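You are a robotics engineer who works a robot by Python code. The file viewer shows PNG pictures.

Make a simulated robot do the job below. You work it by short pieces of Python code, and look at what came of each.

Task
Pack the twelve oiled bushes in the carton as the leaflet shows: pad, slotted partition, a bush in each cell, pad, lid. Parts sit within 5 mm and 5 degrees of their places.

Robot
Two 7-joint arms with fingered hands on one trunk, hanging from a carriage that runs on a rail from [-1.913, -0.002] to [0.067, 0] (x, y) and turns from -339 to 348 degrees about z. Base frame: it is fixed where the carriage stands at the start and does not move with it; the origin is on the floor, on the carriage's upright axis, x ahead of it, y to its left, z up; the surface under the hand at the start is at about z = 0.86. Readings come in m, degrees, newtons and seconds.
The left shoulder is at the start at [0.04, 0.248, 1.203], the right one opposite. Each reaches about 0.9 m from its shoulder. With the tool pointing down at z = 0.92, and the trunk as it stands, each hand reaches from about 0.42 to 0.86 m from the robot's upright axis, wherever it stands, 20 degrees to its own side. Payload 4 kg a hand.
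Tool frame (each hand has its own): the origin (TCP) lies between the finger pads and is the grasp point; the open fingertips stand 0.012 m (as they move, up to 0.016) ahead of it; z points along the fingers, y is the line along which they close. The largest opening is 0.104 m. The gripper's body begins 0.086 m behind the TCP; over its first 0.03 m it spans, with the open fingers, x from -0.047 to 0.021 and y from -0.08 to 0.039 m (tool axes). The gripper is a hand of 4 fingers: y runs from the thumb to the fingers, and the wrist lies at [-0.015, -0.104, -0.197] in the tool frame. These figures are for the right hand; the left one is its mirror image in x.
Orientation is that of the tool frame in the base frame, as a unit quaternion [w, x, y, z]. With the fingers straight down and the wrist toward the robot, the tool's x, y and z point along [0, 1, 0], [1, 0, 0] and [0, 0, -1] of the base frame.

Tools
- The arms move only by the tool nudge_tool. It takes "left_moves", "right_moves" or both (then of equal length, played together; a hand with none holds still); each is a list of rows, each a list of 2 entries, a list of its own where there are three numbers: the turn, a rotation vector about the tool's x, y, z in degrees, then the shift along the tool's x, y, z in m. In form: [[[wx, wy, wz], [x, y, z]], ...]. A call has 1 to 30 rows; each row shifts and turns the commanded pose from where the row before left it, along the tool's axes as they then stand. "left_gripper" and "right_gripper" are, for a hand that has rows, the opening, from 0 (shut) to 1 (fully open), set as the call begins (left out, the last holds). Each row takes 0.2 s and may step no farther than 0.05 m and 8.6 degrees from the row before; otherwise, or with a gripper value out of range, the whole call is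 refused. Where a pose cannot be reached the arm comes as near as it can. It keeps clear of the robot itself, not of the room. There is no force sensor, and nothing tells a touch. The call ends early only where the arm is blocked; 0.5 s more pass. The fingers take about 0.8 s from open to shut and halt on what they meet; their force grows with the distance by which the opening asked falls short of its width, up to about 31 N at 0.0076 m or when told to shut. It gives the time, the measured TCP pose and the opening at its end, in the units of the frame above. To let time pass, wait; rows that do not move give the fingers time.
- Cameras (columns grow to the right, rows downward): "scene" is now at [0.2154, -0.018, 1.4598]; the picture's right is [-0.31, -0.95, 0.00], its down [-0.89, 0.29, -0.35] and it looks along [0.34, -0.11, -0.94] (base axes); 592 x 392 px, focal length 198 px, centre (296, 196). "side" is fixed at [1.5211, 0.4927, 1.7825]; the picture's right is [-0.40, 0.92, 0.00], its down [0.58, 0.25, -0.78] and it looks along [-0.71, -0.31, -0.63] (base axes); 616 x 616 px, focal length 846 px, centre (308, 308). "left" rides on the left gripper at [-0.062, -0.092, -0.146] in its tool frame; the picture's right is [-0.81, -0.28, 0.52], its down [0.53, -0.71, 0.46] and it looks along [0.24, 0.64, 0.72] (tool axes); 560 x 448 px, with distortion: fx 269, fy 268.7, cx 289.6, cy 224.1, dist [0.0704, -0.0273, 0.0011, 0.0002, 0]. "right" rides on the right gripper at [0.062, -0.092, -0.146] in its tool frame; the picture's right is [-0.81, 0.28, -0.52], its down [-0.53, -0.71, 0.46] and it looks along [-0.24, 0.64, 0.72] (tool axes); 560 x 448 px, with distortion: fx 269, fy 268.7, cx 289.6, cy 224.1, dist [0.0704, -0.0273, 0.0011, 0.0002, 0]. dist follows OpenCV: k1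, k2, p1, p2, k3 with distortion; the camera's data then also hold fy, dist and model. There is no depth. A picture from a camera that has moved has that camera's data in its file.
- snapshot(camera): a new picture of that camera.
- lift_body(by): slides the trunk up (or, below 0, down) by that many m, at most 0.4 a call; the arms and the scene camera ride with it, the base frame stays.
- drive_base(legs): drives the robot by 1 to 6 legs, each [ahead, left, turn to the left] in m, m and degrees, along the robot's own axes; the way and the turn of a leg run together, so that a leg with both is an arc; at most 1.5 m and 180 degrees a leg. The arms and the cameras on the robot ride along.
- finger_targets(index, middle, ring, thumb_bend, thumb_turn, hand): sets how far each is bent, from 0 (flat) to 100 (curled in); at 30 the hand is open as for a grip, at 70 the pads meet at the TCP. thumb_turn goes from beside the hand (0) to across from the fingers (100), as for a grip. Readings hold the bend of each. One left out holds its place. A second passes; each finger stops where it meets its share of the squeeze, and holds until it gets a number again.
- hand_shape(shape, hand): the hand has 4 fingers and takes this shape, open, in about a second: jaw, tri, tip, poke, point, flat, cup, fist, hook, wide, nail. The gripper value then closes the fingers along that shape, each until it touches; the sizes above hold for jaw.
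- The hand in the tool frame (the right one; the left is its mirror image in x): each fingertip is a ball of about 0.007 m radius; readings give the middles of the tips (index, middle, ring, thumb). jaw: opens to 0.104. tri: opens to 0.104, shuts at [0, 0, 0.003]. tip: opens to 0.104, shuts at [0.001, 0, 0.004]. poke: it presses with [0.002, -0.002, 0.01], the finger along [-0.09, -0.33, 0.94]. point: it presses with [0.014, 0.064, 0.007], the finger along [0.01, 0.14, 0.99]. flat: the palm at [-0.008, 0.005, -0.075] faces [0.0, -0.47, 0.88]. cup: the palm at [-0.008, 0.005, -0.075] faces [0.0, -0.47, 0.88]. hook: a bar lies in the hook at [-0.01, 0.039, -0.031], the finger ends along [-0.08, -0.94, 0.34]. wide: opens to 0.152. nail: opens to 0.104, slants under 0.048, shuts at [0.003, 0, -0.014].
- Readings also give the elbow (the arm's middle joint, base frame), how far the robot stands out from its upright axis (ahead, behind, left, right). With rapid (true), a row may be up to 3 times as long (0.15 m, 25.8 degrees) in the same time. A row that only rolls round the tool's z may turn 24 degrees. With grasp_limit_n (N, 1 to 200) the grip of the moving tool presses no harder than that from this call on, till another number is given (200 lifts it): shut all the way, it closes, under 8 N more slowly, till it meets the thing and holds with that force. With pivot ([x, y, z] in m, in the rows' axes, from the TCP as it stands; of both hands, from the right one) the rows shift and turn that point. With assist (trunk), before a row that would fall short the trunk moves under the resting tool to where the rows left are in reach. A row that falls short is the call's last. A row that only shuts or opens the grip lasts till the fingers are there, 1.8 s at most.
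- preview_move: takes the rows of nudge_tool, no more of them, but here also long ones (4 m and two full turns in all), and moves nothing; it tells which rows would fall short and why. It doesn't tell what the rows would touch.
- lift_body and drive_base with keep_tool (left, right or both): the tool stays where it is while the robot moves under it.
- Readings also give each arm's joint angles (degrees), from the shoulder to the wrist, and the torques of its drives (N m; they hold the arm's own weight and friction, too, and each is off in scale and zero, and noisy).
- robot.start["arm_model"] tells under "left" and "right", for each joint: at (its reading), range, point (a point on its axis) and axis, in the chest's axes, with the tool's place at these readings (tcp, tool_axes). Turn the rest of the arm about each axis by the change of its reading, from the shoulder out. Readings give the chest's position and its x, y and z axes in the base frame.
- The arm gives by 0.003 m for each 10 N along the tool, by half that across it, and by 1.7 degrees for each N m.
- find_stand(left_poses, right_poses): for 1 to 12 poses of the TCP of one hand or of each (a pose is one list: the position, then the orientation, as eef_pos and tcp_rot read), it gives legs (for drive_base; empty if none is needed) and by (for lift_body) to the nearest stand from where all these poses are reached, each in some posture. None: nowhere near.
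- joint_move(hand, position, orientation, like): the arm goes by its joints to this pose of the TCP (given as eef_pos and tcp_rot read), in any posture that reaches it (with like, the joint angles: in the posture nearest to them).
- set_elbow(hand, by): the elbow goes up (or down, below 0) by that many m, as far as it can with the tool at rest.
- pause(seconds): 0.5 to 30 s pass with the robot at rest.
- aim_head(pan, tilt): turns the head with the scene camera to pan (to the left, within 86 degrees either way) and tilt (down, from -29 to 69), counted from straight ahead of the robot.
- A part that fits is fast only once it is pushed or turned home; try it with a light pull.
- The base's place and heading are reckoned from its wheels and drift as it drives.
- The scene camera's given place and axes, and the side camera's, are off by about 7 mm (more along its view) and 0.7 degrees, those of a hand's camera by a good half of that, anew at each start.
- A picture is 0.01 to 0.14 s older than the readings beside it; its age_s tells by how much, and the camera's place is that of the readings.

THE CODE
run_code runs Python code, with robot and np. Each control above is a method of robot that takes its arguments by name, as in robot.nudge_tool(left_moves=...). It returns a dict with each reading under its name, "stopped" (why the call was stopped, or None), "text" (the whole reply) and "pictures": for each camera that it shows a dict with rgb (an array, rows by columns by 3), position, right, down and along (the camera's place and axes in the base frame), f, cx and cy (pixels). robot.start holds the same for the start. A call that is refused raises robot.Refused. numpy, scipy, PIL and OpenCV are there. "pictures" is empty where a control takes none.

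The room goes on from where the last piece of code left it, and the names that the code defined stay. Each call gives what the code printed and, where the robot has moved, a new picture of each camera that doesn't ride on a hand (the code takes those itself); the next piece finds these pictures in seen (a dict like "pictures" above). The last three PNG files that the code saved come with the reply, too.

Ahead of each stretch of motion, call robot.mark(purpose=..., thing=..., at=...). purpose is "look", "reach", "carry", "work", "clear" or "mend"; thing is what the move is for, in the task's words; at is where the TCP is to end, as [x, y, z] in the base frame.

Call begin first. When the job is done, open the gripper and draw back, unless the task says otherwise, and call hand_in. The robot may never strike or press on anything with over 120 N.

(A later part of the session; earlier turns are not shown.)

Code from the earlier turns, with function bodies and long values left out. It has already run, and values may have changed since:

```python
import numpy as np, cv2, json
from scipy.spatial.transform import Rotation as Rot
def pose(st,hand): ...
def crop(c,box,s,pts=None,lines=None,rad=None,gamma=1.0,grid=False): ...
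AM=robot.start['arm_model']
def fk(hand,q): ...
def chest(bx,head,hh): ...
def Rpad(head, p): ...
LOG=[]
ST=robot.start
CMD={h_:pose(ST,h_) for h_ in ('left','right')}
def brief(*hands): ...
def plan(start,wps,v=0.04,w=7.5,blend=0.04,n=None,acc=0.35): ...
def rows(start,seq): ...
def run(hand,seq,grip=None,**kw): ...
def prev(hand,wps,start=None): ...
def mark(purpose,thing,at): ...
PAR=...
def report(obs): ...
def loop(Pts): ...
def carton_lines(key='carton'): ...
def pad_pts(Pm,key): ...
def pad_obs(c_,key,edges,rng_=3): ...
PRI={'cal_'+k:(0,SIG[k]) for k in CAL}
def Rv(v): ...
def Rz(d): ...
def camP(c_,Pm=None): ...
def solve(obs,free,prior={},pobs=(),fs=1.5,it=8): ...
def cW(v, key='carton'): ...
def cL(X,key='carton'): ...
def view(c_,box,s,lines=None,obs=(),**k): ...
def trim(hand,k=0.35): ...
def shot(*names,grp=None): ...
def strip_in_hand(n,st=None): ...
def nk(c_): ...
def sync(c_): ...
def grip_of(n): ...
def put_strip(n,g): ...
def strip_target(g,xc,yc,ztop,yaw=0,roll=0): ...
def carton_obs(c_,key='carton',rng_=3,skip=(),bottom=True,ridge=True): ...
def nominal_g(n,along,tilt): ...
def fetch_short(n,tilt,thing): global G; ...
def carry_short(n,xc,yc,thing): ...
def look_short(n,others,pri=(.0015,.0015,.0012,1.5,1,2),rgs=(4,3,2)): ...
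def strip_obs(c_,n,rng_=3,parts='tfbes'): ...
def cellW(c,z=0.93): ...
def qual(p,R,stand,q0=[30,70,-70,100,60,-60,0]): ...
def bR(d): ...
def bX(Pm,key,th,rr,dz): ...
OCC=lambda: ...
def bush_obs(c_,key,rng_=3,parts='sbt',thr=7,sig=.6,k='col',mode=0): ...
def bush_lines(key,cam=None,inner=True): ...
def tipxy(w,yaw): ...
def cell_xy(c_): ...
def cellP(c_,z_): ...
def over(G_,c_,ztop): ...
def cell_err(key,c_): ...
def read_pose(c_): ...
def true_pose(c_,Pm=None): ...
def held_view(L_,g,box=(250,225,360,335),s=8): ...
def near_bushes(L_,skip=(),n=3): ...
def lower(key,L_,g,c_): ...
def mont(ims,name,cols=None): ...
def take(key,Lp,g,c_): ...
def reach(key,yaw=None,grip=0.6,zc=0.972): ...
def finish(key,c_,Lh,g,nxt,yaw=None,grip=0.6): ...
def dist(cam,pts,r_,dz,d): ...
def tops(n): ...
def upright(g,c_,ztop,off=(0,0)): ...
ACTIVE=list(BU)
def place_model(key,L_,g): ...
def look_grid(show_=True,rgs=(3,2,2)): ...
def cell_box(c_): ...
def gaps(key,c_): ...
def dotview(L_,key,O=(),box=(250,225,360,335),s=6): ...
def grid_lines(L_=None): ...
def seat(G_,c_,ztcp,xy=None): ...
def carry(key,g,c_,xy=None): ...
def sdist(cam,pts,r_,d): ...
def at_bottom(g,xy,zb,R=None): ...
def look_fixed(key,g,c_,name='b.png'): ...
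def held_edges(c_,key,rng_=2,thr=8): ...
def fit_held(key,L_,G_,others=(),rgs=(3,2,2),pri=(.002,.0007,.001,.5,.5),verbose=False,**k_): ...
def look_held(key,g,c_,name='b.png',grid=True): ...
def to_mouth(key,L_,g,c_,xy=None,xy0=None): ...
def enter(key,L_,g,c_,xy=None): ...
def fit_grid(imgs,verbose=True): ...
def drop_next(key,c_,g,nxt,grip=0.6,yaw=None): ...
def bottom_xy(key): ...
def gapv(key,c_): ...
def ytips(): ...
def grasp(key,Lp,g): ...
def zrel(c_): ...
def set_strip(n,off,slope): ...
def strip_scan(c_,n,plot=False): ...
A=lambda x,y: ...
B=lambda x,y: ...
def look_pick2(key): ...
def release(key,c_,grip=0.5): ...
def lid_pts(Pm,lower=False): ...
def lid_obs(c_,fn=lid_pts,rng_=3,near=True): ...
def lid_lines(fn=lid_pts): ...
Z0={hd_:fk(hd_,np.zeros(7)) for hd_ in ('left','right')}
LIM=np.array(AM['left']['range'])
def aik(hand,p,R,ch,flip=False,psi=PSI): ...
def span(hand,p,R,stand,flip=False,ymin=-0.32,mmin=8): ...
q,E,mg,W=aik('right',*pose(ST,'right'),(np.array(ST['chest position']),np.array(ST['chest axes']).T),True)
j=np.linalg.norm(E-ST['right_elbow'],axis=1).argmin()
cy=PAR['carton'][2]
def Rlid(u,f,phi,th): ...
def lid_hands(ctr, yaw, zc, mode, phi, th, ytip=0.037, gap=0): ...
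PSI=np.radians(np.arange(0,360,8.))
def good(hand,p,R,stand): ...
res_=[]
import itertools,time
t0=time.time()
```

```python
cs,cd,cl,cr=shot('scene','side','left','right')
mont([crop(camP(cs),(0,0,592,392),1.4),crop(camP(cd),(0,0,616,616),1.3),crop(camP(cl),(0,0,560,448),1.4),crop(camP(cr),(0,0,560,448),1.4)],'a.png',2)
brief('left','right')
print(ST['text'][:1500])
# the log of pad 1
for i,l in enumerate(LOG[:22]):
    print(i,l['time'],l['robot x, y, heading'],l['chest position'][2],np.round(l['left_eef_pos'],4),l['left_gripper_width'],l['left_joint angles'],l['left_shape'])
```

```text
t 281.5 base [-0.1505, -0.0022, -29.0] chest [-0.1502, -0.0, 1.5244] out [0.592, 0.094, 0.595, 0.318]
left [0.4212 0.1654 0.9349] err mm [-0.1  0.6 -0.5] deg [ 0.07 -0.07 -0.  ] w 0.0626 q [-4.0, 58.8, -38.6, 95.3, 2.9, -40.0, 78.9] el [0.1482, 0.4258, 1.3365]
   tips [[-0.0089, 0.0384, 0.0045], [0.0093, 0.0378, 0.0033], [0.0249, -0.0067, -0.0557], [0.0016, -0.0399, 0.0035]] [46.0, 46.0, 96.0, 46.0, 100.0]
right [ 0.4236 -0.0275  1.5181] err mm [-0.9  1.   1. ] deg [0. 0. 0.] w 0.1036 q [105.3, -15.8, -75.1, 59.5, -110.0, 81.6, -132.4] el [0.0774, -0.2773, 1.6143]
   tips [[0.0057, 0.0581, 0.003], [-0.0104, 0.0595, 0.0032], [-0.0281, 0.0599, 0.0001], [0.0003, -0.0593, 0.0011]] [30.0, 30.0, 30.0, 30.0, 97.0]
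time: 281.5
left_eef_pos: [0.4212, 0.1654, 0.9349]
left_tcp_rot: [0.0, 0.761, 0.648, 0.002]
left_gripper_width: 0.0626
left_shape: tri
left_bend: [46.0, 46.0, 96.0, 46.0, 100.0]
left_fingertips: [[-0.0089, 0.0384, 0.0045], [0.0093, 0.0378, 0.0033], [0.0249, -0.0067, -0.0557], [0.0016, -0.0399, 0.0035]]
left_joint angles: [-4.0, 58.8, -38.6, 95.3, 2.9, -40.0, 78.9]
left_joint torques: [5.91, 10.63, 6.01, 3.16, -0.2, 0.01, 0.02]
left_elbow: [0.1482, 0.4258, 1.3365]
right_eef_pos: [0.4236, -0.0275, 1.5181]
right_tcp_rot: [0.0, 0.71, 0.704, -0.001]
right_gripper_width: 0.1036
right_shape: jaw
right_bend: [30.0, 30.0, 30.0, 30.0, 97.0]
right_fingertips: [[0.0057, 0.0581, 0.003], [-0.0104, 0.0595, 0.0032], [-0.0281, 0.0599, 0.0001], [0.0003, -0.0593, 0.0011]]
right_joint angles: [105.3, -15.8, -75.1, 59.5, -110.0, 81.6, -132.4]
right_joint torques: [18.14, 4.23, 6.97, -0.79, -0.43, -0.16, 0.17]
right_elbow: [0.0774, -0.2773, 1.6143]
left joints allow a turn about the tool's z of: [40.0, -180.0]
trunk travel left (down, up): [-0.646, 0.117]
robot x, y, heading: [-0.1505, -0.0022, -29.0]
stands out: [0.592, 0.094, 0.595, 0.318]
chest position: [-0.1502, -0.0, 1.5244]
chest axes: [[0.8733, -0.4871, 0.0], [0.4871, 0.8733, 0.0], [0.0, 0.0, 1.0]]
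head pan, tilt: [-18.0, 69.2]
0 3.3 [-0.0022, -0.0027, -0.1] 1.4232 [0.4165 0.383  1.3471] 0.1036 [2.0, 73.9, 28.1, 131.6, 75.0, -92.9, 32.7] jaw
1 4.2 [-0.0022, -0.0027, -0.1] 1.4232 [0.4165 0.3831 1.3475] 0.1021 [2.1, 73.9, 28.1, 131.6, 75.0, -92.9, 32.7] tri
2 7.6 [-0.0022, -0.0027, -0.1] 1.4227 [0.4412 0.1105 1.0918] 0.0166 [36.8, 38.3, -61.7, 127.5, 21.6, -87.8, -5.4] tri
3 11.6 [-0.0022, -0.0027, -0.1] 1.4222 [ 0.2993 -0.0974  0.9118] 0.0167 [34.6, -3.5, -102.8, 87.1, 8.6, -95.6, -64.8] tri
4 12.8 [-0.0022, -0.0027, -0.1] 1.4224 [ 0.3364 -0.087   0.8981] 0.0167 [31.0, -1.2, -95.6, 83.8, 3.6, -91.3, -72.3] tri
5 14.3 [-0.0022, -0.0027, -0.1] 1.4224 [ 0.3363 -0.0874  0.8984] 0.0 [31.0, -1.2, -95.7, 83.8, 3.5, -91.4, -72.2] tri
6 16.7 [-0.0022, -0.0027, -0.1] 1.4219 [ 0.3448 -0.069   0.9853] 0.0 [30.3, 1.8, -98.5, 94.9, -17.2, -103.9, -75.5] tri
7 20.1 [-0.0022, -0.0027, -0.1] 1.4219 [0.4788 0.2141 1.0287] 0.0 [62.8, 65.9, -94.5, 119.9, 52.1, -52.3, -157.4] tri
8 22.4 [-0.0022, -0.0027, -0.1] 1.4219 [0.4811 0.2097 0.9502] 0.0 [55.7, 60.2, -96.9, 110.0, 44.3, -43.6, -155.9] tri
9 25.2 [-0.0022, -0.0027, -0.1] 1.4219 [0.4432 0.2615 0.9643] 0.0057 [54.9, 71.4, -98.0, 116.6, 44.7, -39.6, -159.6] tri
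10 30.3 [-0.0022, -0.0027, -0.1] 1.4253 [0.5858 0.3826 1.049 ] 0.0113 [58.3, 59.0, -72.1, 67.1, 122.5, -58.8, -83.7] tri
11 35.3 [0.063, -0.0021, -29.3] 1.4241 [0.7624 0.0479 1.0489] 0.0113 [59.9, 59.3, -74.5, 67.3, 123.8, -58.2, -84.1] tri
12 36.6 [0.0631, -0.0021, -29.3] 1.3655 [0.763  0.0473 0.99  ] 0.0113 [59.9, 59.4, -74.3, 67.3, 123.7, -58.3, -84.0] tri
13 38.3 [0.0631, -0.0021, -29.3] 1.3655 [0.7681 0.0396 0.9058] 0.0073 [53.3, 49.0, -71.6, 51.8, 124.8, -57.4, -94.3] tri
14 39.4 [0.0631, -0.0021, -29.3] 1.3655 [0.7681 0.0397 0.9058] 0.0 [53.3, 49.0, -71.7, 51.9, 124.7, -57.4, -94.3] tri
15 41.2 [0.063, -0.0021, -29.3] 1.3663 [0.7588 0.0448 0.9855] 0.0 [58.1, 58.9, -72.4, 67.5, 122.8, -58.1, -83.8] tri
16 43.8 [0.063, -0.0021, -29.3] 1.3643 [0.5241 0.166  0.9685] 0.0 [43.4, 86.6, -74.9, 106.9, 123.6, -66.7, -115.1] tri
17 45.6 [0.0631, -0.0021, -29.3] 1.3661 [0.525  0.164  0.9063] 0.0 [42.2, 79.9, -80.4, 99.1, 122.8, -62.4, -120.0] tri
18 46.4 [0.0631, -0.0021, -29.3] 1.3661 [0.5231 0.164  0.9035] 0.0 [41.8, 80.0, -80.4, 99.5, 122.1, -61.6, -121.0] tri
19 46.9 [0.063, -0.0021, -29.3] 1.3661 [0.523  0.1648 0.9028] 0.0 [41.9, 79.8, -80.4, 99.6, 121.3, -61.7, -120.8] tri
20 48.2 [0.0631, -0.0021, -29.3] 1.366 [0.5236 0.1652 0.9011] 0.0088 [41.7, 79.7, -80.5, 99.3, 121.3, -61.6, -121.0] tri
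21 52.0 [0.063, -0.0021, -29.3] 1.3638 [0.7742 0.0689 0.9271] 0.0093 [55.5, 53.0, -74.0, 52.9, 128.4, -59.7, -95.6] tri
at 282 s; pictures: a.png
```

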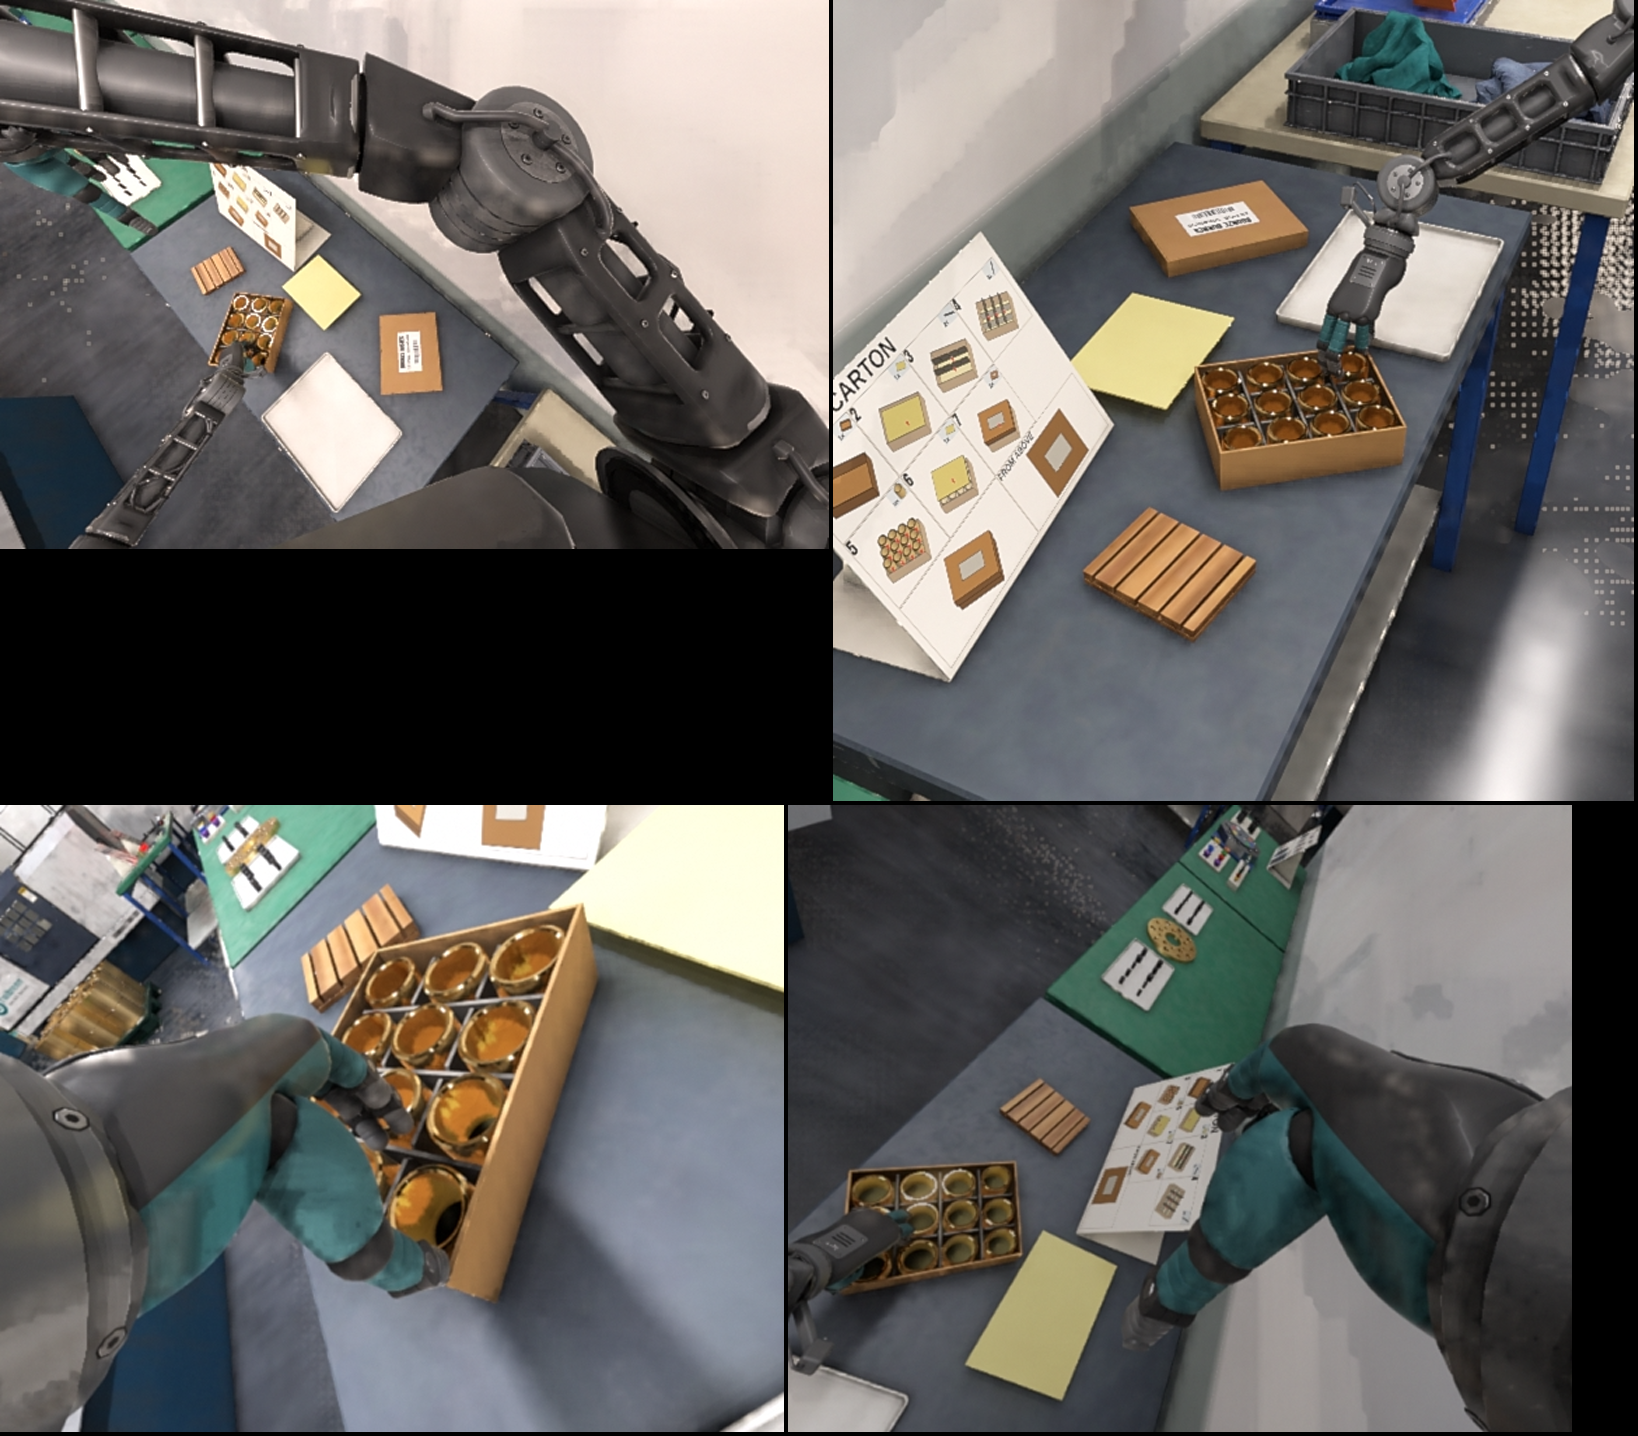

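```python
print(LIM.tolist(), len(PSI))
# what does preview tell?
p,R=CMD['left']; print(robot.preview_move(left_moves=rows(CMD['left'],[(p+[0,0,0.05],R)])))
# elbow behaviour of past moves
for i,l in enumerate(LOG):
    if i==0 or np.abs(np.array(l['right_joint angles'])-np.array(LOG[i-1]['right_joint angles'])).max()>2:
        print(i,l['time'],l['robot x, y, heading'],l['chest position'][2],np.round(l['right_eef_pos'],3),l['right_joint angles'],l['right_elbow'])
print(robot.start['right_joint angles'],robot.start['right_eef_pos'],robot.start['right_tcp_rot'],robot.start['right_elbow'],robot.start['left_joint angles'])
for i,l in enumerate(LOG[-40:]):
    print(i,l['time'],l['robot x, y, heading'],l['chest position'][2],np.round(l['left_eef_pos'],3),l['left_joint angles'])
```

```text
[[-66.0, 170.0], [-23.0, 147.0], [-147.0, 147.0], [2.0, 144.0], [-164.0, 164.0], [-115.0, 115.0], [-172.0, 172.0]] 45
{'stopped': None, 'text': 'every row is in reach\nleft fingertips at the last pose, as now bent (base frame): [[0.457, 0.151, 0.981], [0.46, 0.168, 0.981], [0.417, 0.191, 1.041], [0.381, 0.173, 0.981]]', 'every row is in reach': '', 'left fingertips at the last pose, as now bent (base frame)': [[0.457, 0.151, 0.981], [0.46, 0.168, 0.981], [0.417, 0.191, 1.041], [0.381, 0.173, 0.981]], 'pictures': {}}
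0 3.3 [-0.0022, -0.0027, -0.1] 1.4232 [ 0.636 -0.026  1.417] [101.8, 17.9, -76.4, 77.4, -114.5, 89.7, -123.3] [0.3498, -0.3218, 1.4956]
11 35.3 [0.063, -0.0021, -29.3] 1.4241 [ 0.637 -0.029  1.419] [105.3, -15.8, -75.0, 59.5, -110.0, 81.7, -132.4] [0.2864, -0.278, 1.5129]
[102.0, 17.8, -76.5, 77.2, -114.3, 89.7, -123.4] [0.636, -0.0249, 1.1992] [-0.001, 0.708, 0.706, -0.001] [0.3479, -0.3187, 1.2757] [2.2, 74.3, 28.1, 131.5, 75.3, -92.8, 32.8]
0 193.8 [-0.1505, -0.0022, -29.0] 1.5242 [0.576 0.139 0.934] [31.5, 49.6, -61.8, 62.2, 28.2, -29.4, 59.7]
1 198.0 [-0.1505, -0.0022, -29.0] 1.5239 [0.086 0.067 0.91 ] [-9.2, 45.2, -75.2, 112.6, -36.3, -76.5, 111.2]
2 198.9 [-0.1505, -0.0022, -29.0] 1.5239 [0.086 0.064 0.911] [-9.0, 44.2, -75.0, 112.2, -36.2, -77.6, 110.7]
3 200.4 [-0.1505, -0.0022, -29.0] 1.5239 [0.086 0.064 0.911] [-9.0, 44.2, -75.0, 112.2, -36.2, -77.5, 110.7]
4 204.5 [-0.1505, -0.0022, -29.0] 1.5247 [0.483 0.074 0.973] [22.4, 53.8, -56.5, 89.5, 13.5, -48.3, 75.1]
5 205.8 [-0.1505, -0.0022, -29.0] 1.5247 [0.482 0.074 0.96 ] [21.7, 52.7, -56.6, 87.4, 12.2, -46.9, 75.5]
6 207.3 [-0.1505, -0.0022, -29.0] 1.5247 [0.483 0.076 0.936] [21.0, 50.0, -56.7, 82.2, 10.6, -42.8, 75.6]
7 208.6 [-0.1505, -0.0022, -29.0] 1.5247 [0.483 0.076 0.936] [21.0, 50.0, -56.7, 82.3, 10.5, -42.9, 75.6]
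8 212.4 [-0.1505, -0.0022, -29.0] 1.5244 [0.077 0.138 0.91 ] [-17.0, 60.0, -72.6, 114.9, -47.9, -55.6, 106.5]
9 213.5 [-0.1505, -0.0022, -29.0] 1.5244 [0.077 0.138 0.91 ] [-17.0, 60.0, -72.6, 114.9, -47.8, -55.6, 106.4]
10 218.1 [-0.1505, -0.0022, -29.0] 1.5242 [0.543 0.184 0.975] [22.4, 62.6, -56.0, 79.9, 26.2, -32.3, 64.6]
11 219.4 [-0.1505, -0.0022, -29.0] 1.5242 [0.542 0.187 0.958] [21.9, 60.4, -55.9, 76.6, 25.0, -30.9, 64.9]
12 220.9 [-0.1505, -0.0021, -29.0] 1.5242 [0.543 0.186 0.936] [22.0, 56.9, -56.3, 71.2, 24.3, -28.1, 63.7]
13 222.1 [-0.1505, -0.0022, -29.0] 1.5242 [0.542 0.186 0.936] [21.9, 56.9, -56.2, 71.3, 24.1, -28.2, 63.9]
14 226.8 [-0.1505, -0.0022, -29.0] 1.5235 [-0.008  0.228  0.912] [-32.4, 56.8, -72.7, 110.9, -57.5, -72.8, 131.5]
15 228.1 [-0.1505, -0.0022, -29.0] 1.5235 [-0.008  0.227  0.912] [-32.3, 56.8, -72.7, 110.9, -57.4, -72.7, 131.4]
16 232.5 [-0.1505, -0.0022, -29.0] 1.5239 [0.452 0.124 0.976] [11.7, 61.1, -50.5, 97.2, 10.6, -46.1, 78.5]
17 233.7 [-0.1505, -0.0022, -29.0] 1.5239 [0.451 0.12  0.96 ] [11.6, 58.7, -50.8, 94.5, 8.8, -45.2, 78.7]
18 235.1 [-0.1505, -0.0022, -29.0] 1.5239 [0.451 0.119 0.934] [11.4, 55.4, -51.0, 89.5, 7.2, -42.8, 78.8]
19 236.4 [-0.1505, -0.0022, -29.0] 1.5239 [0.453 0.118 0.935] [11.5, 55.4, -51.0, 89.5, 7.2, -42.9, 78.8]
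20 240.4 [-0.1505, -0.0022, -29.0] 1.524 [0.009 0.144 0.91 ] [-27.5, 47.7, -70.1, 111.9, -51.7, -74.2, 118.8]
21 242.1 [-0.1505, -0.0022, -29.0] 1.524 [0.008 0.144 0.91 ] [-27.5, 47.8, -70.1, 111.9, -51.6, -74.2, 118.8]
22 246.4 [-0.1505, -0.0022, -29.0] 1.5234 [0.462 0.2   0.975] [5.4, 69.4, -47.6, 95.3, 12.0, -35.9, 80.6]
23 247.5 [-0.1505, -0.0022, -29.0] 1.5234 [0.463 0.201 0.957] [5.5, 67.3, -47.9, 92.3, 11.5, -34.2, 80.0]
24 248.5 [-0.1505, -0.0022, -29.0] 1.5234 [0.463 0.201 0.951] [5.3, 66.3, -47.9, 91.1, 10.7, -33.6, 80.1]
25 249.6 [-0.1505, -0.0022, -29.0] 1.5234 [0.462 0.2   0.935] [5.5, 63.8, -48.0, 88.1, 9.3, -32.5, 79.8]
26 250.8 [-0.1505, -0.0022, -29.0] 1.5234 [0.462 0.2   0.935] [5.4, 63.7, -48.0, 88.1, 9.2, -32.5, 79.9]
27 255.2 [-0.1505, -0.0022, -29.0] 1.5243 [-0.073  0.14   0.91 ] [-35.4, 39.8, -71.0, 106.1, -61.7, -76.8, 120.9]
28 256.1 [-0.1505, -0.0022, -29.0] 1.5243 [-0.076  0.141  0.906] [-35.5, 39.1, -71.1, 104.9, -62.3, -77.0, 121.2]
29 257.4 [-0.1506, -0.0022, -29.0] 1.5242 [-0.077  0.143  0.905] [-35.5, 39.0, -71.1, 104.8, -62.3, -77.0, 121.3]
30 262.4 [-0.1505, -0.0022, -29.0] 1.5246 [0.51  0.235 0.972] [8.6, 67.7, -46.0, 84.4, 23.9, -28.8, 66.4]
31 263.5 [-0.1505, -0.0022, -29.0] 1.5246 [0.508 0.234 0.958] [8.5, 65.7, -46.0, 82.4, 22.5, -28.1, 66.4]
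32 264.9 [-0.1505, -0.0022, -29.0] 1.5246 [0.509 0.234 0.936] [8.5, 61.9, -45.9, 77.6, 20.1, -25.7, 66.2]
33 266.2 [-0.1505, -0.0022, -29.0] 1.5246 [0.51  0.233 0.935] [8.5, 61.9, -45.8, 77.6, 20.1, -25.7, 66.2]
34 271.2 [-0.1505, -0.0022, -29.0] 1.5241 [-0.088  0.023  0.906] [-31.0, 22.4, -70.4, 99.3, -61.1, -79.2, 109.5]
35 272.7 [-0.1505, -0.0022, -29.0] 1.5241 [-0.088  0.023  0.906] [-31.0, 22.4, -70.4, 99.4, -61.1, -79.2, 109.5]
36 277.4 [-0.1505, -0.0022, -29.0] 1.5244 [0.42  0.165 0.973] [-5.1, 64.4, -37.4, 102.7, 6.1, -43.9, 80.4]
37 278.5 [-0.1505, -0.0022, -29.0] 1.5244 [0.419 0.164 0.961] [-4.1, 62.7, -38.1, 100.2, 6.7, -42.8, 78.9]
38 280.3 [-0.1505, -0.0022, -29.0] 1.5244 [0.421 0.166 0.935] [-4.0, 58.8, -38.6, 95.2, 2.9, -39.9, 78.9]
39 281.5 [-0.1505, -0.0022, -29.0] 1.5244 [0.421 0.165 0.935] [-4.0, 58.8, -38.6, 95.3, 2.9, -40.0, 78.9]
at 282 s; pictures: scene, side
```

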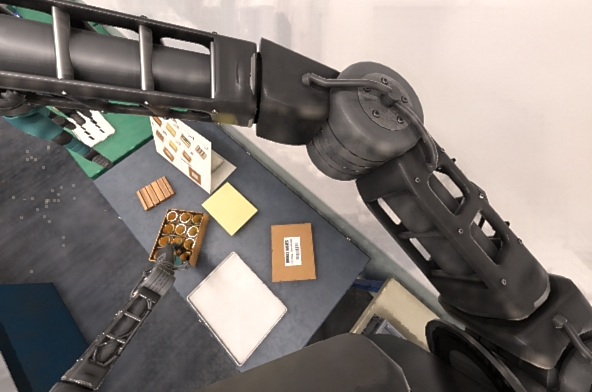

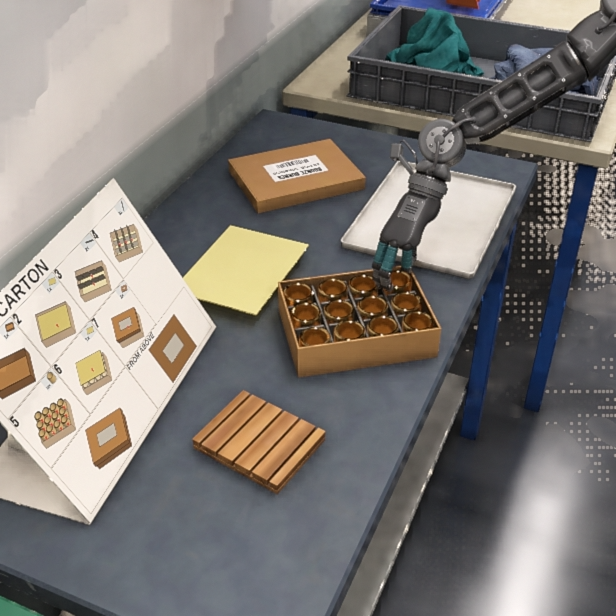

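```python
def simarm(hand,q0,seq,stand,Wt=None,wr=0.3):
    cp,cR=chest(*stand); q=np.array(q0,float); out=[]
    Wt=np.ones(7) if Wt is None else Wt
    for p,R in seq:
        pl=cR.T@(p-cp); Rl=cR.T@R
        for k in range(8):
            t,Rt,P_,A_=fk(hand,q)
            e=np.r_[pl-t,wr*Rot.from_matrix(Rl@Rt.T).as_rotvec()]
            if np.linalg.norm(e)<2e-4: break
            J=np.vstack([np.cross(A_,t-P_).T,wr*A_.T]); Jw=J*Wt
            dq=np.degrees(Wt*(Jw.T@np.linalg.solve(Jw@Jw.T+1e-5*np.eye(6),e))); q=np.clip(q+dq/max(1,np.abs(dq).max()/10),LIM[:,0]+1,LIM[:,1]-1)
        t,Rt,P_,A_=fk(hand,q)
        out.append((q.copy(),cp+P_@cR.T,np.linalg.norm(e)))
    return out
def stand_of(l): return (l['chest position'][0],l['robot x, y, heading'][2],l['chest position'][2]-1.2034)
for i in list(range(1,11))+[13,16]+list(range(len(LOG)-40,len(LOG))):
    a_,b_=LOG[i-1],LOG[i]; pa,pb=pose(a_,'left'),pose(b_,'left')
    if np.linalg.norm(pa[0]-pb[0])<0.05: continue
    o=simarm('left',a_['left_joint angles'],plan(pa,[pb]),stand_of(b_))
    print(i,np.round(o[-1][0]).astype(int),np.round(b_['left_joint angles']).astype(int))
print(np.round(fk('left',ST['left_joint angles'])[2]@Rz(-29).T+[-0.15,0,1.5244],3))
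```

```text
2 [-65 146  46 128  41 -56  45] [ 37  38 -62 128  22 -88  -5]
3 [  42   -6 -109   87   17  -94  -58] [  35   -4 -103   87    9  -96  -65]
6 [  36    1 -104   95  -10 -105  -70] [  30    2  -98   95  -17 -104  -76]
7 [  65   66  -97  120   52  -52 -157] [  63   66  -94  120   52  -52 -157]
8 [  56   60  -97  110   44  -43 -156] [  56   60  -97  110   44  -44 -156]
9 [  55   71  -98  117   45  -40 -159] [  55   71  -98  117   45  -40 -160]
10 [ 63  60 -80  67 127 -57 -85] [ 58  59 -72  67 122 -59 -84]
13 [ 54  49 -74  51 127 -57 -95] [ 53  49 -72  52 125 -57 -94]
16 [  45   87  -76  107  124  -67 -115] [  43   87  -75  107  124  -67 -115]
90 [-15  44 -69 112 -38 -74 108] [ -9  45 -75 113 -36 -76 111]
93 [ 25  54 -60  89  14 -48  76] [ 22  54 -56  90  14 -48  75]
97 [-21  59 -68 115 -48 -54 105] [-17  60 -73 115 -48 -56 106]
99 [ 27  63 -63  79  26 -31  68] [ 22  63 -56  80  26 -32  65]
103 [-42  55 -61 111 -61 -68 128] [-32  57 -73 111 -58 -73 132]
105 [ 14  62 -54  97  11 -46  80] [ 12  61 -50  97  11 -46  78]
109 [-31  47 -65 112 -53 -72 117] [-28  48 -70 112 -52 -74 119]
111 [  9  70 -53  95  12 -36  83] [  5  69 -48  95  12 -36  81]
116 [-40  38 -65 106 -65 -73 119] [-35  40 -71 106 -62 -77 121]
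119 [ 13  69 -53  85  23 -28  70] [  9  68 -46  84  24 -29  66]
123 [-36  20 -64  99 -65 -74 107] [-31  22 -70  99 -61 -79 110]
125 [ -2  65 -41 102   6 -44  82] [ -5  64 -37 103   6 -44  80]
[[-0.029  0.135  1.524]
 [ 0.005  0.198  1.524]
 [ 0.043  0.272  1.474]
 [ 0.145  0.426  1.339]
 [ 0.209  0.368  1.261]
 [ 0.318  0.198  1.133]
 [ 0.351  0.193  1.089]]
at 282 s; pictures: none, as the robot has not moved
```

```python
def padseq(off,yoff=0.0217,pit=12):
    c3=PAR['pad2']; Rp=Rz(c3[2]); ctr=np.r_[c3[:2],0]; L=PAR['pdim'][0]
    pin=ctr+Rp@[-L/2+0.012,yoff,0.8958]; R=Rpad(c3[2]+off,24); pre=pin-0.04*Rz(c3[2]+off)[:,0]+[0,0,0.014]
    pl=cW([-0.1157-0.023+0.012,yoff,0.927]); Rl=Rpad(cy+off,pit)
    return [(pre,R),(pin,R),(pin+[0.005,0.02,0.085],Rpad(c3[2]+off,8)),(pl+[0,0,0.06],Rl),(pl,Rl)]
q0=ST['left_joint angles']; s0=CMD['left']; cur=stand_of(ST); print(cur,cy)
for stand in [cur,(-0.15,-29,0.22),(-0.15,-15,0.3),(-0.15,0,0.3),(-0.05,0,0.3),(0.05,0,0.3),(0.05,15,0.3),(0.05,15,0.4),(-0.05,15,0.3)]:
  for off in (0,14,28):
    ws=padseq(off); q=q0; s=s0; txt=''
    if stand!=cur:
        cp,cR=chest(*stand); t,Rt,_,_=fk('left',q0); s=(cp+cR@t+[0,0,0.1],cR@Rt)
    for k,w_ in enumerate(ws):
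        o=simarm('left',q,plan(s,[(s[0]+[0,0,0.05],s[1]),w_] if k==0 else [w_]),stand); q=o[-1][0]; s=w_
        if k in (1,4): txt+=' %s e%.0f'%(np.round(q).astype(int),1000*max(x[2] for x in o))
    print(np.round(stand,2),off,txt)
```

```text
(-0.1502, -29.0, 0.32099999999999995) -54.2431808220019
[ -0.15 -29.     0.32] 0  [ 41  21 -97  71  15 -63 -67] e0 [  42   67 -115   68 -122  -25   20] e0
[ -0.15 -29.     0.32] 14  [ 41  16 -94  64  19 -69 -60] e0 [  38   68 -110   76  -86  -21   -8] e0
[ -0.15 -29.     0.32] 28  [ 41  10 -91  55  23 -72 -53] e0 [  41   67 -113   82  -50  -28  -31] e0
[ -0.15 -29.     0.22] 0  [ 42  31 -88  93  17 -78 -74] e0 [  81   82 -145   90   54   17 -159] e119
[ -0.15 -29.     0.22] 14  [ 43  25 -87  87  20 -84 -64] e0 [  58   85 -120   97  -70  -14  -28] e0
[ -0.15 -29.     0.22] 28  [ 44  20 -85  79  24 -88 -55] e0 [  48   84 -109  103  -32  -24  -56] e0
[ -0.15 -15.     0.3 ] 0  [  2 -22  16  73 -56 -47 171] e319 [  0  28   2  66  73 -51 105] e0
[ -0.15 -15.     0.3 ] 14  [ 42   2 -94  54  18 -67 -71] e0 [ 31  59 -81  74 -35   2 -79] e0
[ -0.15 -15.     0.3 ] 28  [ 42  -7 -91  41  21 -69 -64] e0 [  46   58 -105   80  -29  -16  -63] e0
[-0.15  0.    0.3 ] 0  [  3 -22   6  61 -56 -46 171] e331 [ 20  17  -8  49  64 -54  99] e0
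[-0.15  0.    0.3 ] 14  [  7 -22   8  56 -64 -53 171] e418 [ 13  13  -4  60  52 -47 117] e0
[-0.15  0.    0.3 ] 28  [ 39 -22 -93   3  20 -52 -79] e199 [ 169  -22  -92    3  114 -114 -171] e1154
[-0.05  0.    0.3 ] 0  [-18 -22  -5  75 -59 -41 171] e323 [  1  29 -16  75  71 -47 110] e0
[-0.05  0.    0.3 ] 14  [-15 -22  -5  70 -67 -49 171] e428 [ -6  23 -10  82  56 -42 127] e0
[-0.05  0.    0.3 ] 28  [ 35 -17 -99  43  14 -73 -63] e0 [  55   49 -118   87  -26  -22  -69] e0
[0.05 0.   0.3 ] 0  [-39 -22  -9  84 -66 -29 171] e344 [-12  47 -29  91  80 -30 117] e0
[0.05 0.   0.3 ] 14  [-35 -22 -15  77 -77 -40 171] e467 [-20  38 -19  96  57 -27 140] e0
[0.05 0.   0.3 ] 28  [  28  -12 -101   59    6  -84  -56] e0 [  58   52 -132  100  -37  -36  -58] e0
[ 0.05 15.    0.3 ] 0  [-40 -22 -15  78 -64 -27 171] e295 [  3  31 -32  81  71 -46 112] e0
[ 0.05 15.    0.3 ] 14  [-37 -22 -20  71 -79 -35 171] e433 [ -5  27 -27  88  55 -40 129] e0
[ 0.05 15.    0.3 ] 28  [-32 -22 -26  64 -81 -47 171] e530 [-12  18 -19  92  36 -38 145] e0
[ 0.05 15.    0.4 ] 0  [-25 -22   5  59 -75 -19 171] e375 [ 19  27 -59  52 106 -30  85] e0
[ 0.05 15.    0.4 ] 14  [-16 -22 -19  39 -87 -33 171] e519 [ 13  29 -56  61  91 -19 108] e0
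[ 0.05 15.    0.4 ] 28  [-13 -22 -19  35 -85 -41 171] e599 [  4  24 -45  66  52 -15 146] e0
[-0.05 15.    0.3 ] 0  [-19 -22 -13  67 -58 -39 171] e315 [ 17  16 -25  60  64 -54 103] e0
[-0.05 15.    0.3 ] 14  [-18 -22 -13  64 -68 -45 171] e419 [  9  12 -19  69  52 -48 120] e0
[-0.05 15.    0.3 ] 28  [-14 -22 -14  58 -70 -54 171] e511 [  3   7 -15  75  35 -42 137] e0
at 282 s; pictures: none, as the robot has not moved
```

```python
OFF=18
ws=padseq(OFF,0.02); pre,Rp=ws[0]; p,R=CMD['left']
rv=Rot.from_matrix(Rp@R.T).as_rotvec(); print(np.degrees(np.linalg.norm(rv)),rv/np.linalg.norm(rv))
Rm=lambda f:Rv(rv*f)@R
W1=[(p+[0,0,0.045],Rm(0.02)),(np.array([0.385,0.06,1.02]),Rm(0.45)),(pre+[-0.008,0.005,0.06],Rm(0.93)),(pre,Rp)]
seq=plan(CMD['left'],W1,v=[0.03,0.04,0.04,0.02],w=8.2)
o=simarm('left',q0,seq,cur)
HB=np.array([[x,y,z] for x in (-0.024,0.047) for y,z in ((0.05,-0.04),(0.04,-0.09),(-0.05,-0.05),(-0.08,-0.11),(0.015,0.01),(-0.015,0.01))]+[[-0.062,-0.092,-0.146]])
for (pp,RR),(q,P_,e) in zip(seq,o): print(np.round(pp,3),np.round(q).astype(int),np.round(P_[3],2),'low %.3f'%(pp+HB@RR.T)[:,2].min())
print(prev('left',seq[:30]))
# later stretch
o2=simarm('left',o[-1][0],plan(ws[0],ws[1:]),cur)
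for q,P_,e in o2: print(np.round(q).astype(int),end=' ')
```

```text
156.98899814378885 [ 0.5546  0.045  -0.8309]
[0.421 0.165 0.942] [ -3  59 -39  96   4 -41  78] [0.15 0.43 1.34] low 0.932
[0.421 0.164 0.961] [ -3  62 -39 100   7 -42  76] [0.15 0.43 1.36] low 0.951
[0.418 0.156 0.983] [  0  65 -41 104  10 -45  70] [0.16 0.44 1.37] low 0.970
[0.414 0.144 0.988] [  3  65 -44 105  12 -48  61] [0.17 0.43 1.37] low 0.974
[0.41  0.132 0.993] [  7  64 -47 106  14 -51  53] [0.18 0.42 1.36] low 0.977
[0.406 0.119 0.998] [ 10  62 -49 106  16 -54  45] [0.18 0.42 1.36] low 0.979
[0.401 0.107 1.002] [ 13  61 -52 107  17 -57  37] [0.19 0.41 1.36] low 0.982
[0.397 0.095 1.007] [ 16  59 -54 107  18 -60  29] [0.2  0.4  1.35] low 0.985
[0.393 0.083 1.011] [ 19  58 -56 108  19 -63  22] [0.2  0.39 1.35] low 0.989
[0.389 0.07  1.016] [ 22  56 -59 108  20 -66  14] [0.21 0.37 1.34] low 0.992
[0.383 0.057 1.017] [ 25  53 -61 107  20 -69   8] [0.21 0.36 1.33] low 0.992
[0.377 0.041 1.014] [ 27  50 -64 106  20 -72   1] [0.22 0.34 1.33] low 0.988
[0.369 0.025 1.009] [ 29  46 -67 104  19 -74  -5] [0.22 0.32 1.32] low 0.983
[0.362 0.008 1.003] [ 31  43 -70 102  19 -76 -11] [0.23 0.3  1.31] low 0.978
[ 0.354 -0.008  0.998] [ 33  39 -73  99  18 -78 -16] [0.23 0.28 1.3 ] low 0.972
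[ 0.347 -0.024  0.993] [ 35  36 -76  97  18 -80 -22] [0.23 0.26 1.3 ] low 0.968
[ 0.34  -0.041  0.988] [ 36  32 -79  94  18 -81 -28] [0.23 0.24 1.29] low 0.963
[ 0.332 -0.057  0.982] [ 38  29 -82  91  18 -82 -33] [0.23 0.22 1.29] low 0.955
[ 0.325 -0.074  0.977] [ 39  25 -84  88  19 -83 -39] [0.23 0.2  1.29] low 0.949
[ 0.318 -0.089  0.969] [ 40  22 -87  84  19 -83 -44] [0.23 0.18 1.29] low 0.939
[ 0.317 -0.096  0.952] [ 40  19 -89  79  19 -82 -49] [0.22 0.16 1.28] low 0.922
[ 0.319 -0.1    0.934] [ 40  16 -91  74  19 -79 -52] [0.21 0.15 1.28] low 0.904
[ 0.321 -0.101  0.916] [ 40  14 -92  69  19 -77 -54] [0.21 0.14 1.28] low 0.887
[ 0.322 -0.102  0.91 ] [ 39  13 -93  67  19 -76 -55] [0.21 0.14 1.27] low 0.880
every row is in reach
left fingertips at the last pose, as now bent (base frame): [[0.308, -0.096, 0.872], [0.313, -0.113, 0.872], [0.283, -0.14, 0.938], [0.34, -0.096, 0.944]]
[ 40  14 -93  66  19 -75 -56] [ 40  14 -93  65  19 -73 -57] [ 42  16 -94  69  15 -78 -55] [ 43  20 -96  77  11 -85 -52] [  44   28 -100   86    7  -85  -53] [  45   37 -103   93    3  -79  -55] [  46   45 -106   98   -1  -72  -56] [  47   53 -109  101   -7  -63  -58] [  48   61 -112  103  -13  -54  -59] [  48   67 -114  102  -21  -43  -58] [  48   73 -114   99  -32  -32  -54] [  44   76 -111   93  -51  -22  -40] [  40   73 -108   85  -69  -21  -24] [  38   70 -108   80  -72  -22  -19] [  37   68 -109   79  -74  -22  -18]
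at 282 s; pictures: scene, side
```

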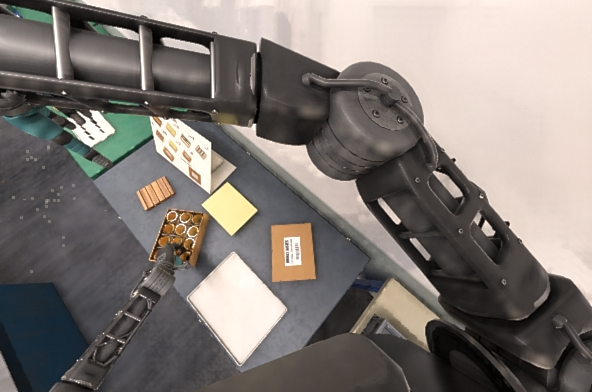

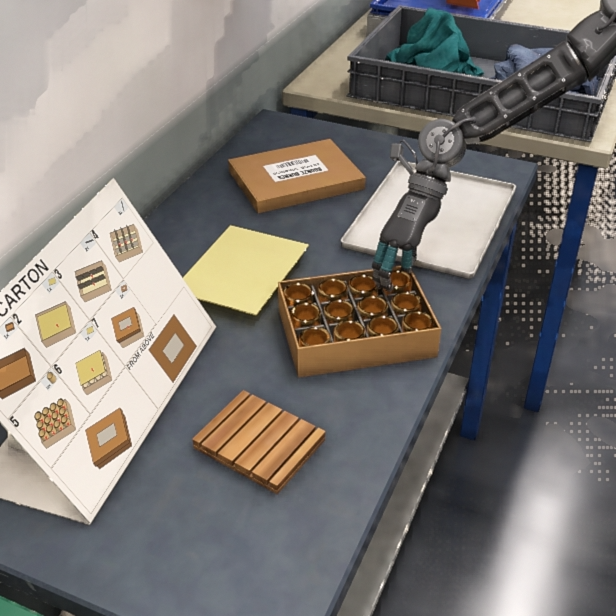

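```python
mark('reach','pad',pre)
run('left',seq,0.16)
brief('left')
cs,cd,cl,cr=shot('scene','side','left','right')
tp=true_pose(cl); print(tp[0],np.degrees(Rot.from_matrix(tp[1]@CMD['left'][1].T).as_rotvec()))
L_=loop(pad_pts(PAR,'pad2'))+carton_lines()
mont([view(cl,(0,0,560,448),1.6,L_),view(cd,(150,130,460,400),2.7,L_),view(cr,(0,230,280,448),3,L_),view(cs,(130,160,330,330),4,L_)],'a.png',2)
```

```text
t 286.8 base [-0.1505, -0.0022, -29.0] chest [-0.1502, 0.0001, 1.5241] out [0.592, 0.094, 0.366, 0.318]
left [ 0.3209 -0.1004  0.9098] err mm [-1.3  1.3  0. ] deg [ 0.32 -0.17 -0.07] w 0.0186 q [39.3, 13.6, -92.8, 67.7, 18.4, -76.1, -55.2] el [0.2071, 0.1389, 1.2739]
   tips [[-0.0087, 0.0158, 0.0035], [0.0088, 0.0143, 0.0043], [0.0254, -0.0069, -0.0543], [-0.0001, -0.0163, 0.0027]] [64.0, 64.0, 95.0, 63.0, 100.0]
[ 0.3219 -0.1008  0.908 ] [ 0.3124 -0.0939 -0.0473]
at 287 s; pictures: scene, side, a.png
```

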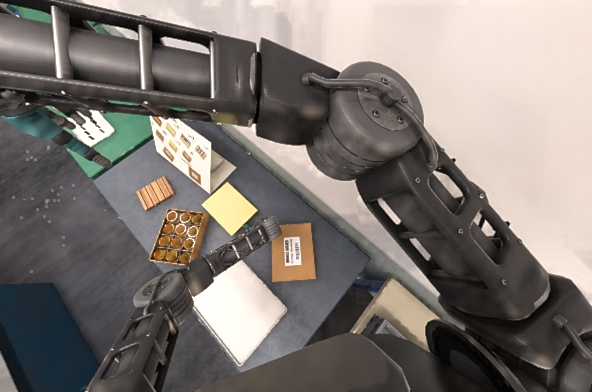

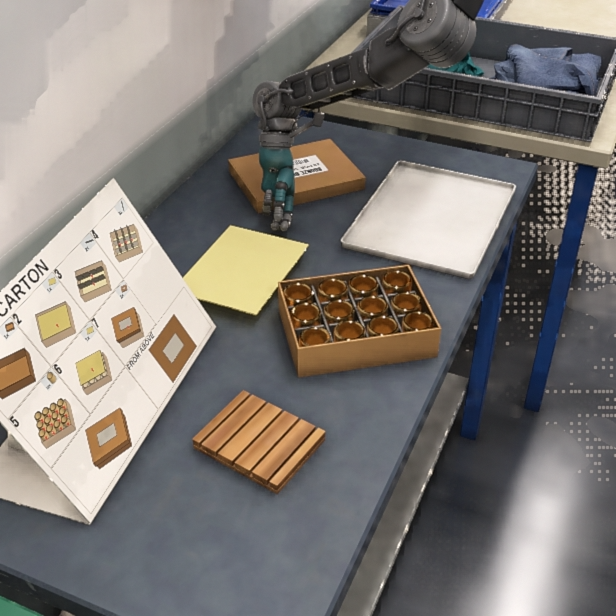

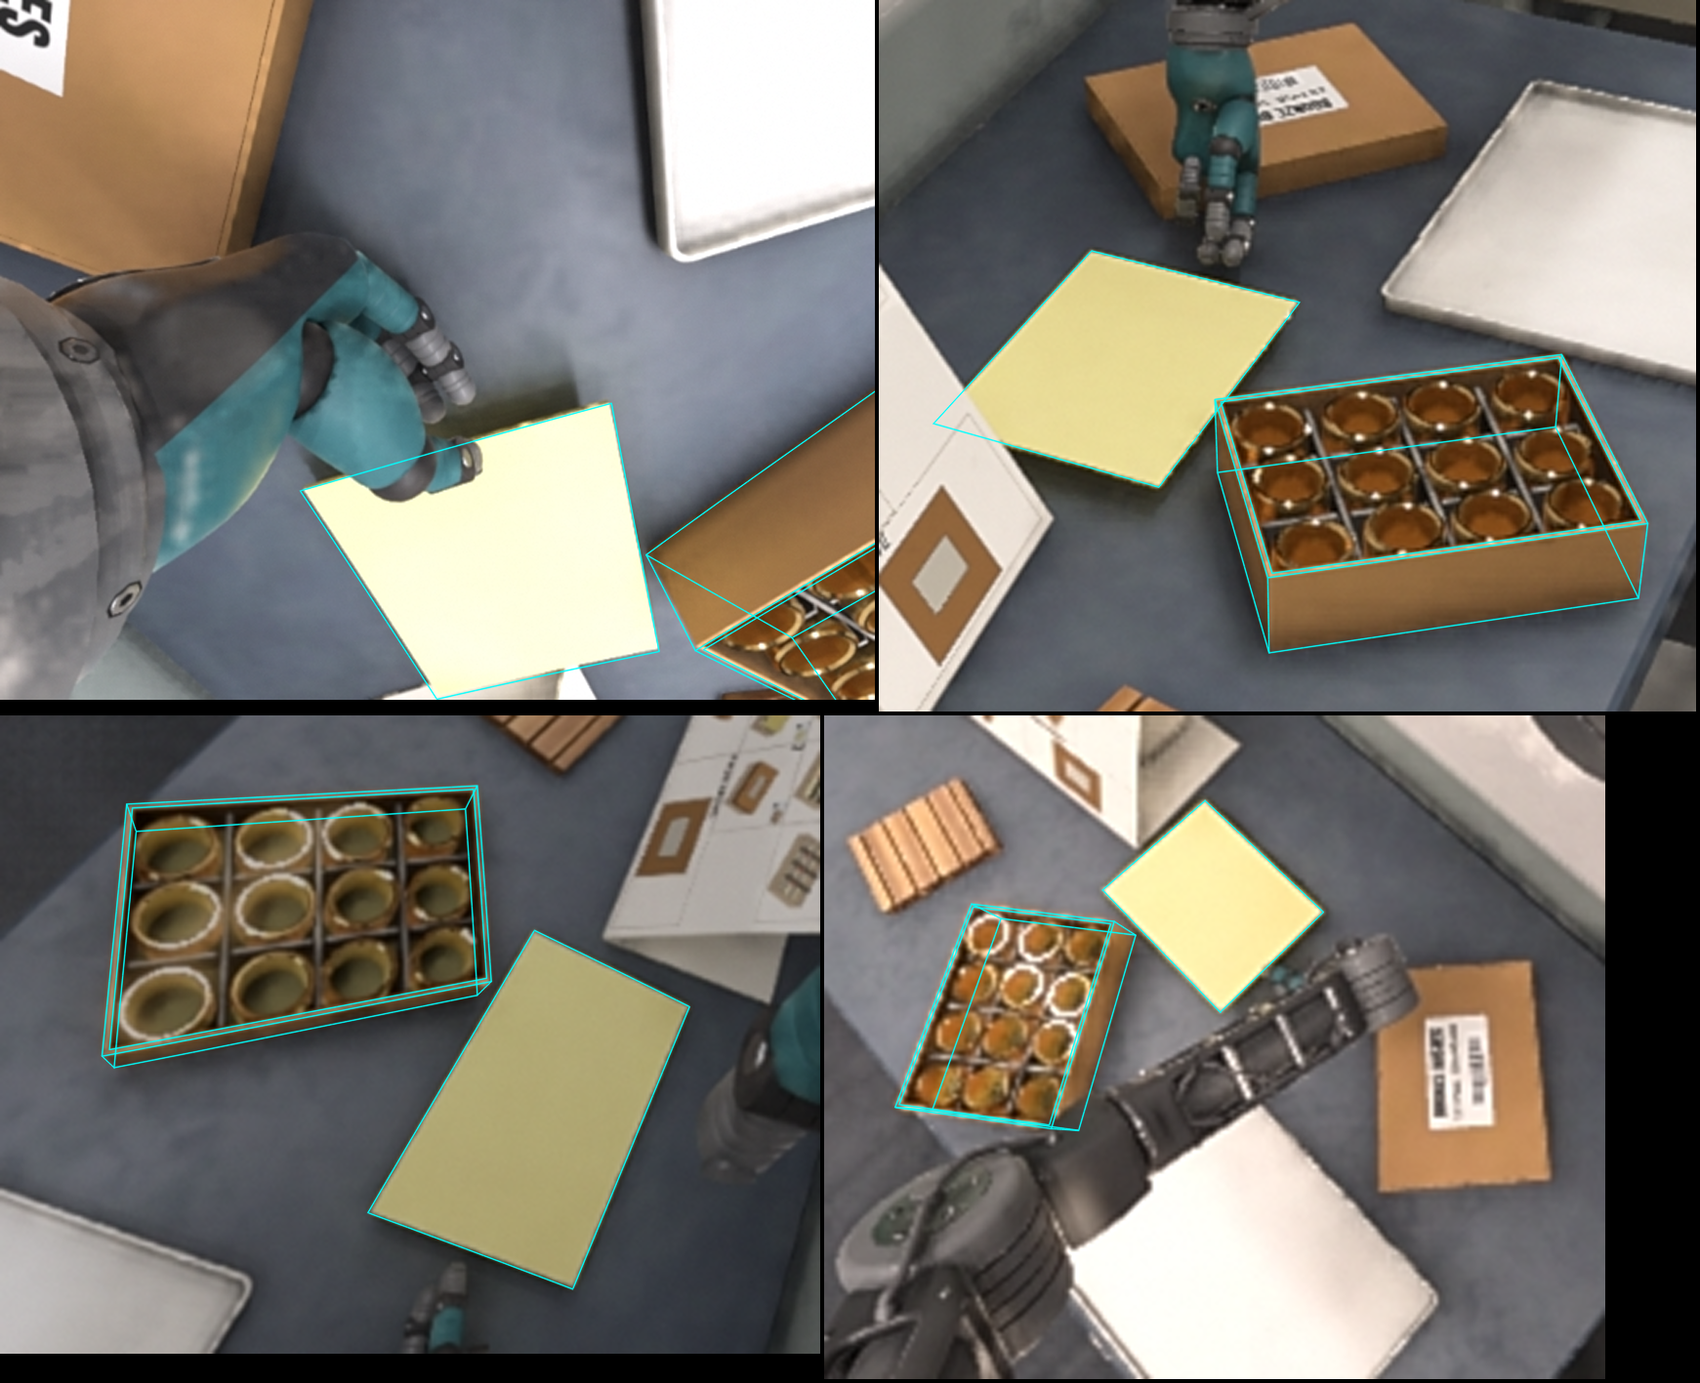

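```python
Lb=[]
an=np.linspace(0,2*np.pi,17)[:-1]
for i in (-1.5,-.5,.5,1.5):
    for j in (-1,0,1):
        c_=cW([i*0.057,j*0.057,0.9178]); Lb+=loop(c_+0.0224*np.c_[np.cos(an),np.sin(an),0*an])
print(np.round([cL(PAR['b%d'%k][:3])[:2]*1000 for k in range(1,13)],1))
try: ACTIVE.clear()
except Exception as e: print(e)
for r_ in (4,2):
    ob=pad_obs(cl,'pad2',[0,1,2,3],r_)+pad_obs(cd,'pad2',[0,1,2,3],r_)+pad_obs(cr,'pad2',[0,1,2,3],r_)+carton_obs(cl,rng_=r_)+carton_obs(cr,rng_=r_)+carton_obs(cd,rng_=r_)
    PRI['pad2']=(np.array([0.4592,-0.1087,0.3,0.8919]),np.array([.001,.001,.3,.0005]))
    sd=solve(ob,[nk(cl),nk(cr),'pad2'],PRI)
print(PAR['pad2'],PAR[nk(cl)],PAR[nk(cr)]); report(ob)
tp=true_pose(cl); print(tp[0],np.degrees(Rot.from_matrix(tp[1]@CMD['left'][1].T).as_rotvec()))
mont([view(cd,(270,255,450,385),5,Lb),view(cr,(25,245,180,355),5.5,Lb),view(cl,(150,180,560,448),2.2,loop(pad_pts(PAR,'pad2'))+carton_lines(),ob)],'a.png',2)
```

```text
[[ 85.9  57.1]
 [ 28.8  -0.5]
 [-28.2  -1.1]
 [ 84.8 -58.2]
 [ 85.2   0.4]
 [ 28.9 -58.2]
 [-29.2  56.7]
 [ 27.8  56.7]
 [-85.7  -0.3]
 [-28.8 -57.3]
 [-85.3 -57.1]
 [-85.7  56.8]]
[ 0.4597 -0.1087  0.3992  0.8919] [-0.0001 -0.0002  0.0013  0.0001 -0.0018 -0.0014] [-0.      0.      0.0001 -0.0002  0.0001  0.0005]
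le287 pad20 32 med 0.37 mad 0.09
le287 pad21 14 med 0.22 mad 0.04
le287 pad22 30 med 0.36 mad 0.09
le287 pad23 21 med -0.25 mad 0.07
si287 pad20 15 med -0.15 mad 0.10
si287 pad21 16 med -0.24 mad 0.04
si287 pad22 14 med -0.07 mad 0.04
si287 pad23 12 med 0.08 mad 0.10
ri287 pad20 22 med 0.08 mad 0.09
ri287 pad21 14 med 0.09 mad 0.05
ri287 pad22 20 med 0.21 mad 0.05
ri287 pad23 11 med 0.22 mad 0.05
le287 carton bot2 29 med -0.15 mad 0.06
le287 carton top3 11 med 0.05 mad 0.06
le287 carton ridge3 11 med 0.17 mad 0.04
ri287 carton top0 23 med -0.07 mad 0.10
ri287 carton ridge0 23 med 0.20 mad 0.05
ri287 carton top1 17 med -0.14 mad 0.03
ri287 carton ridge1 16 med 0.22 mad 0.05
ri287 carton bot2 25 med 0.19 mad 0.06
ri287 carton top3 13 med -0.26 mad 0.08
ri287 carton ridge3 13 med 0.15 mad 0.06
si287 carton bot0 28 med -0.00 mad 0.05
si287 carton top1 14 med -0.26 mad 0.05
si287 carton ridge1 14 med 0.18 mad 0.01
si287 carton top2 26 med -0.44 mad 0.05
si287 carton ridge2 26 med 0.12 mad 0.06
si287 carton bot3 14 med 0.17 mad 0.06
[ 0.322  -0.1011  0.9096] [ 0.3173 -0.1975 -0.1267]
at 287 s; pictures: a.png
```

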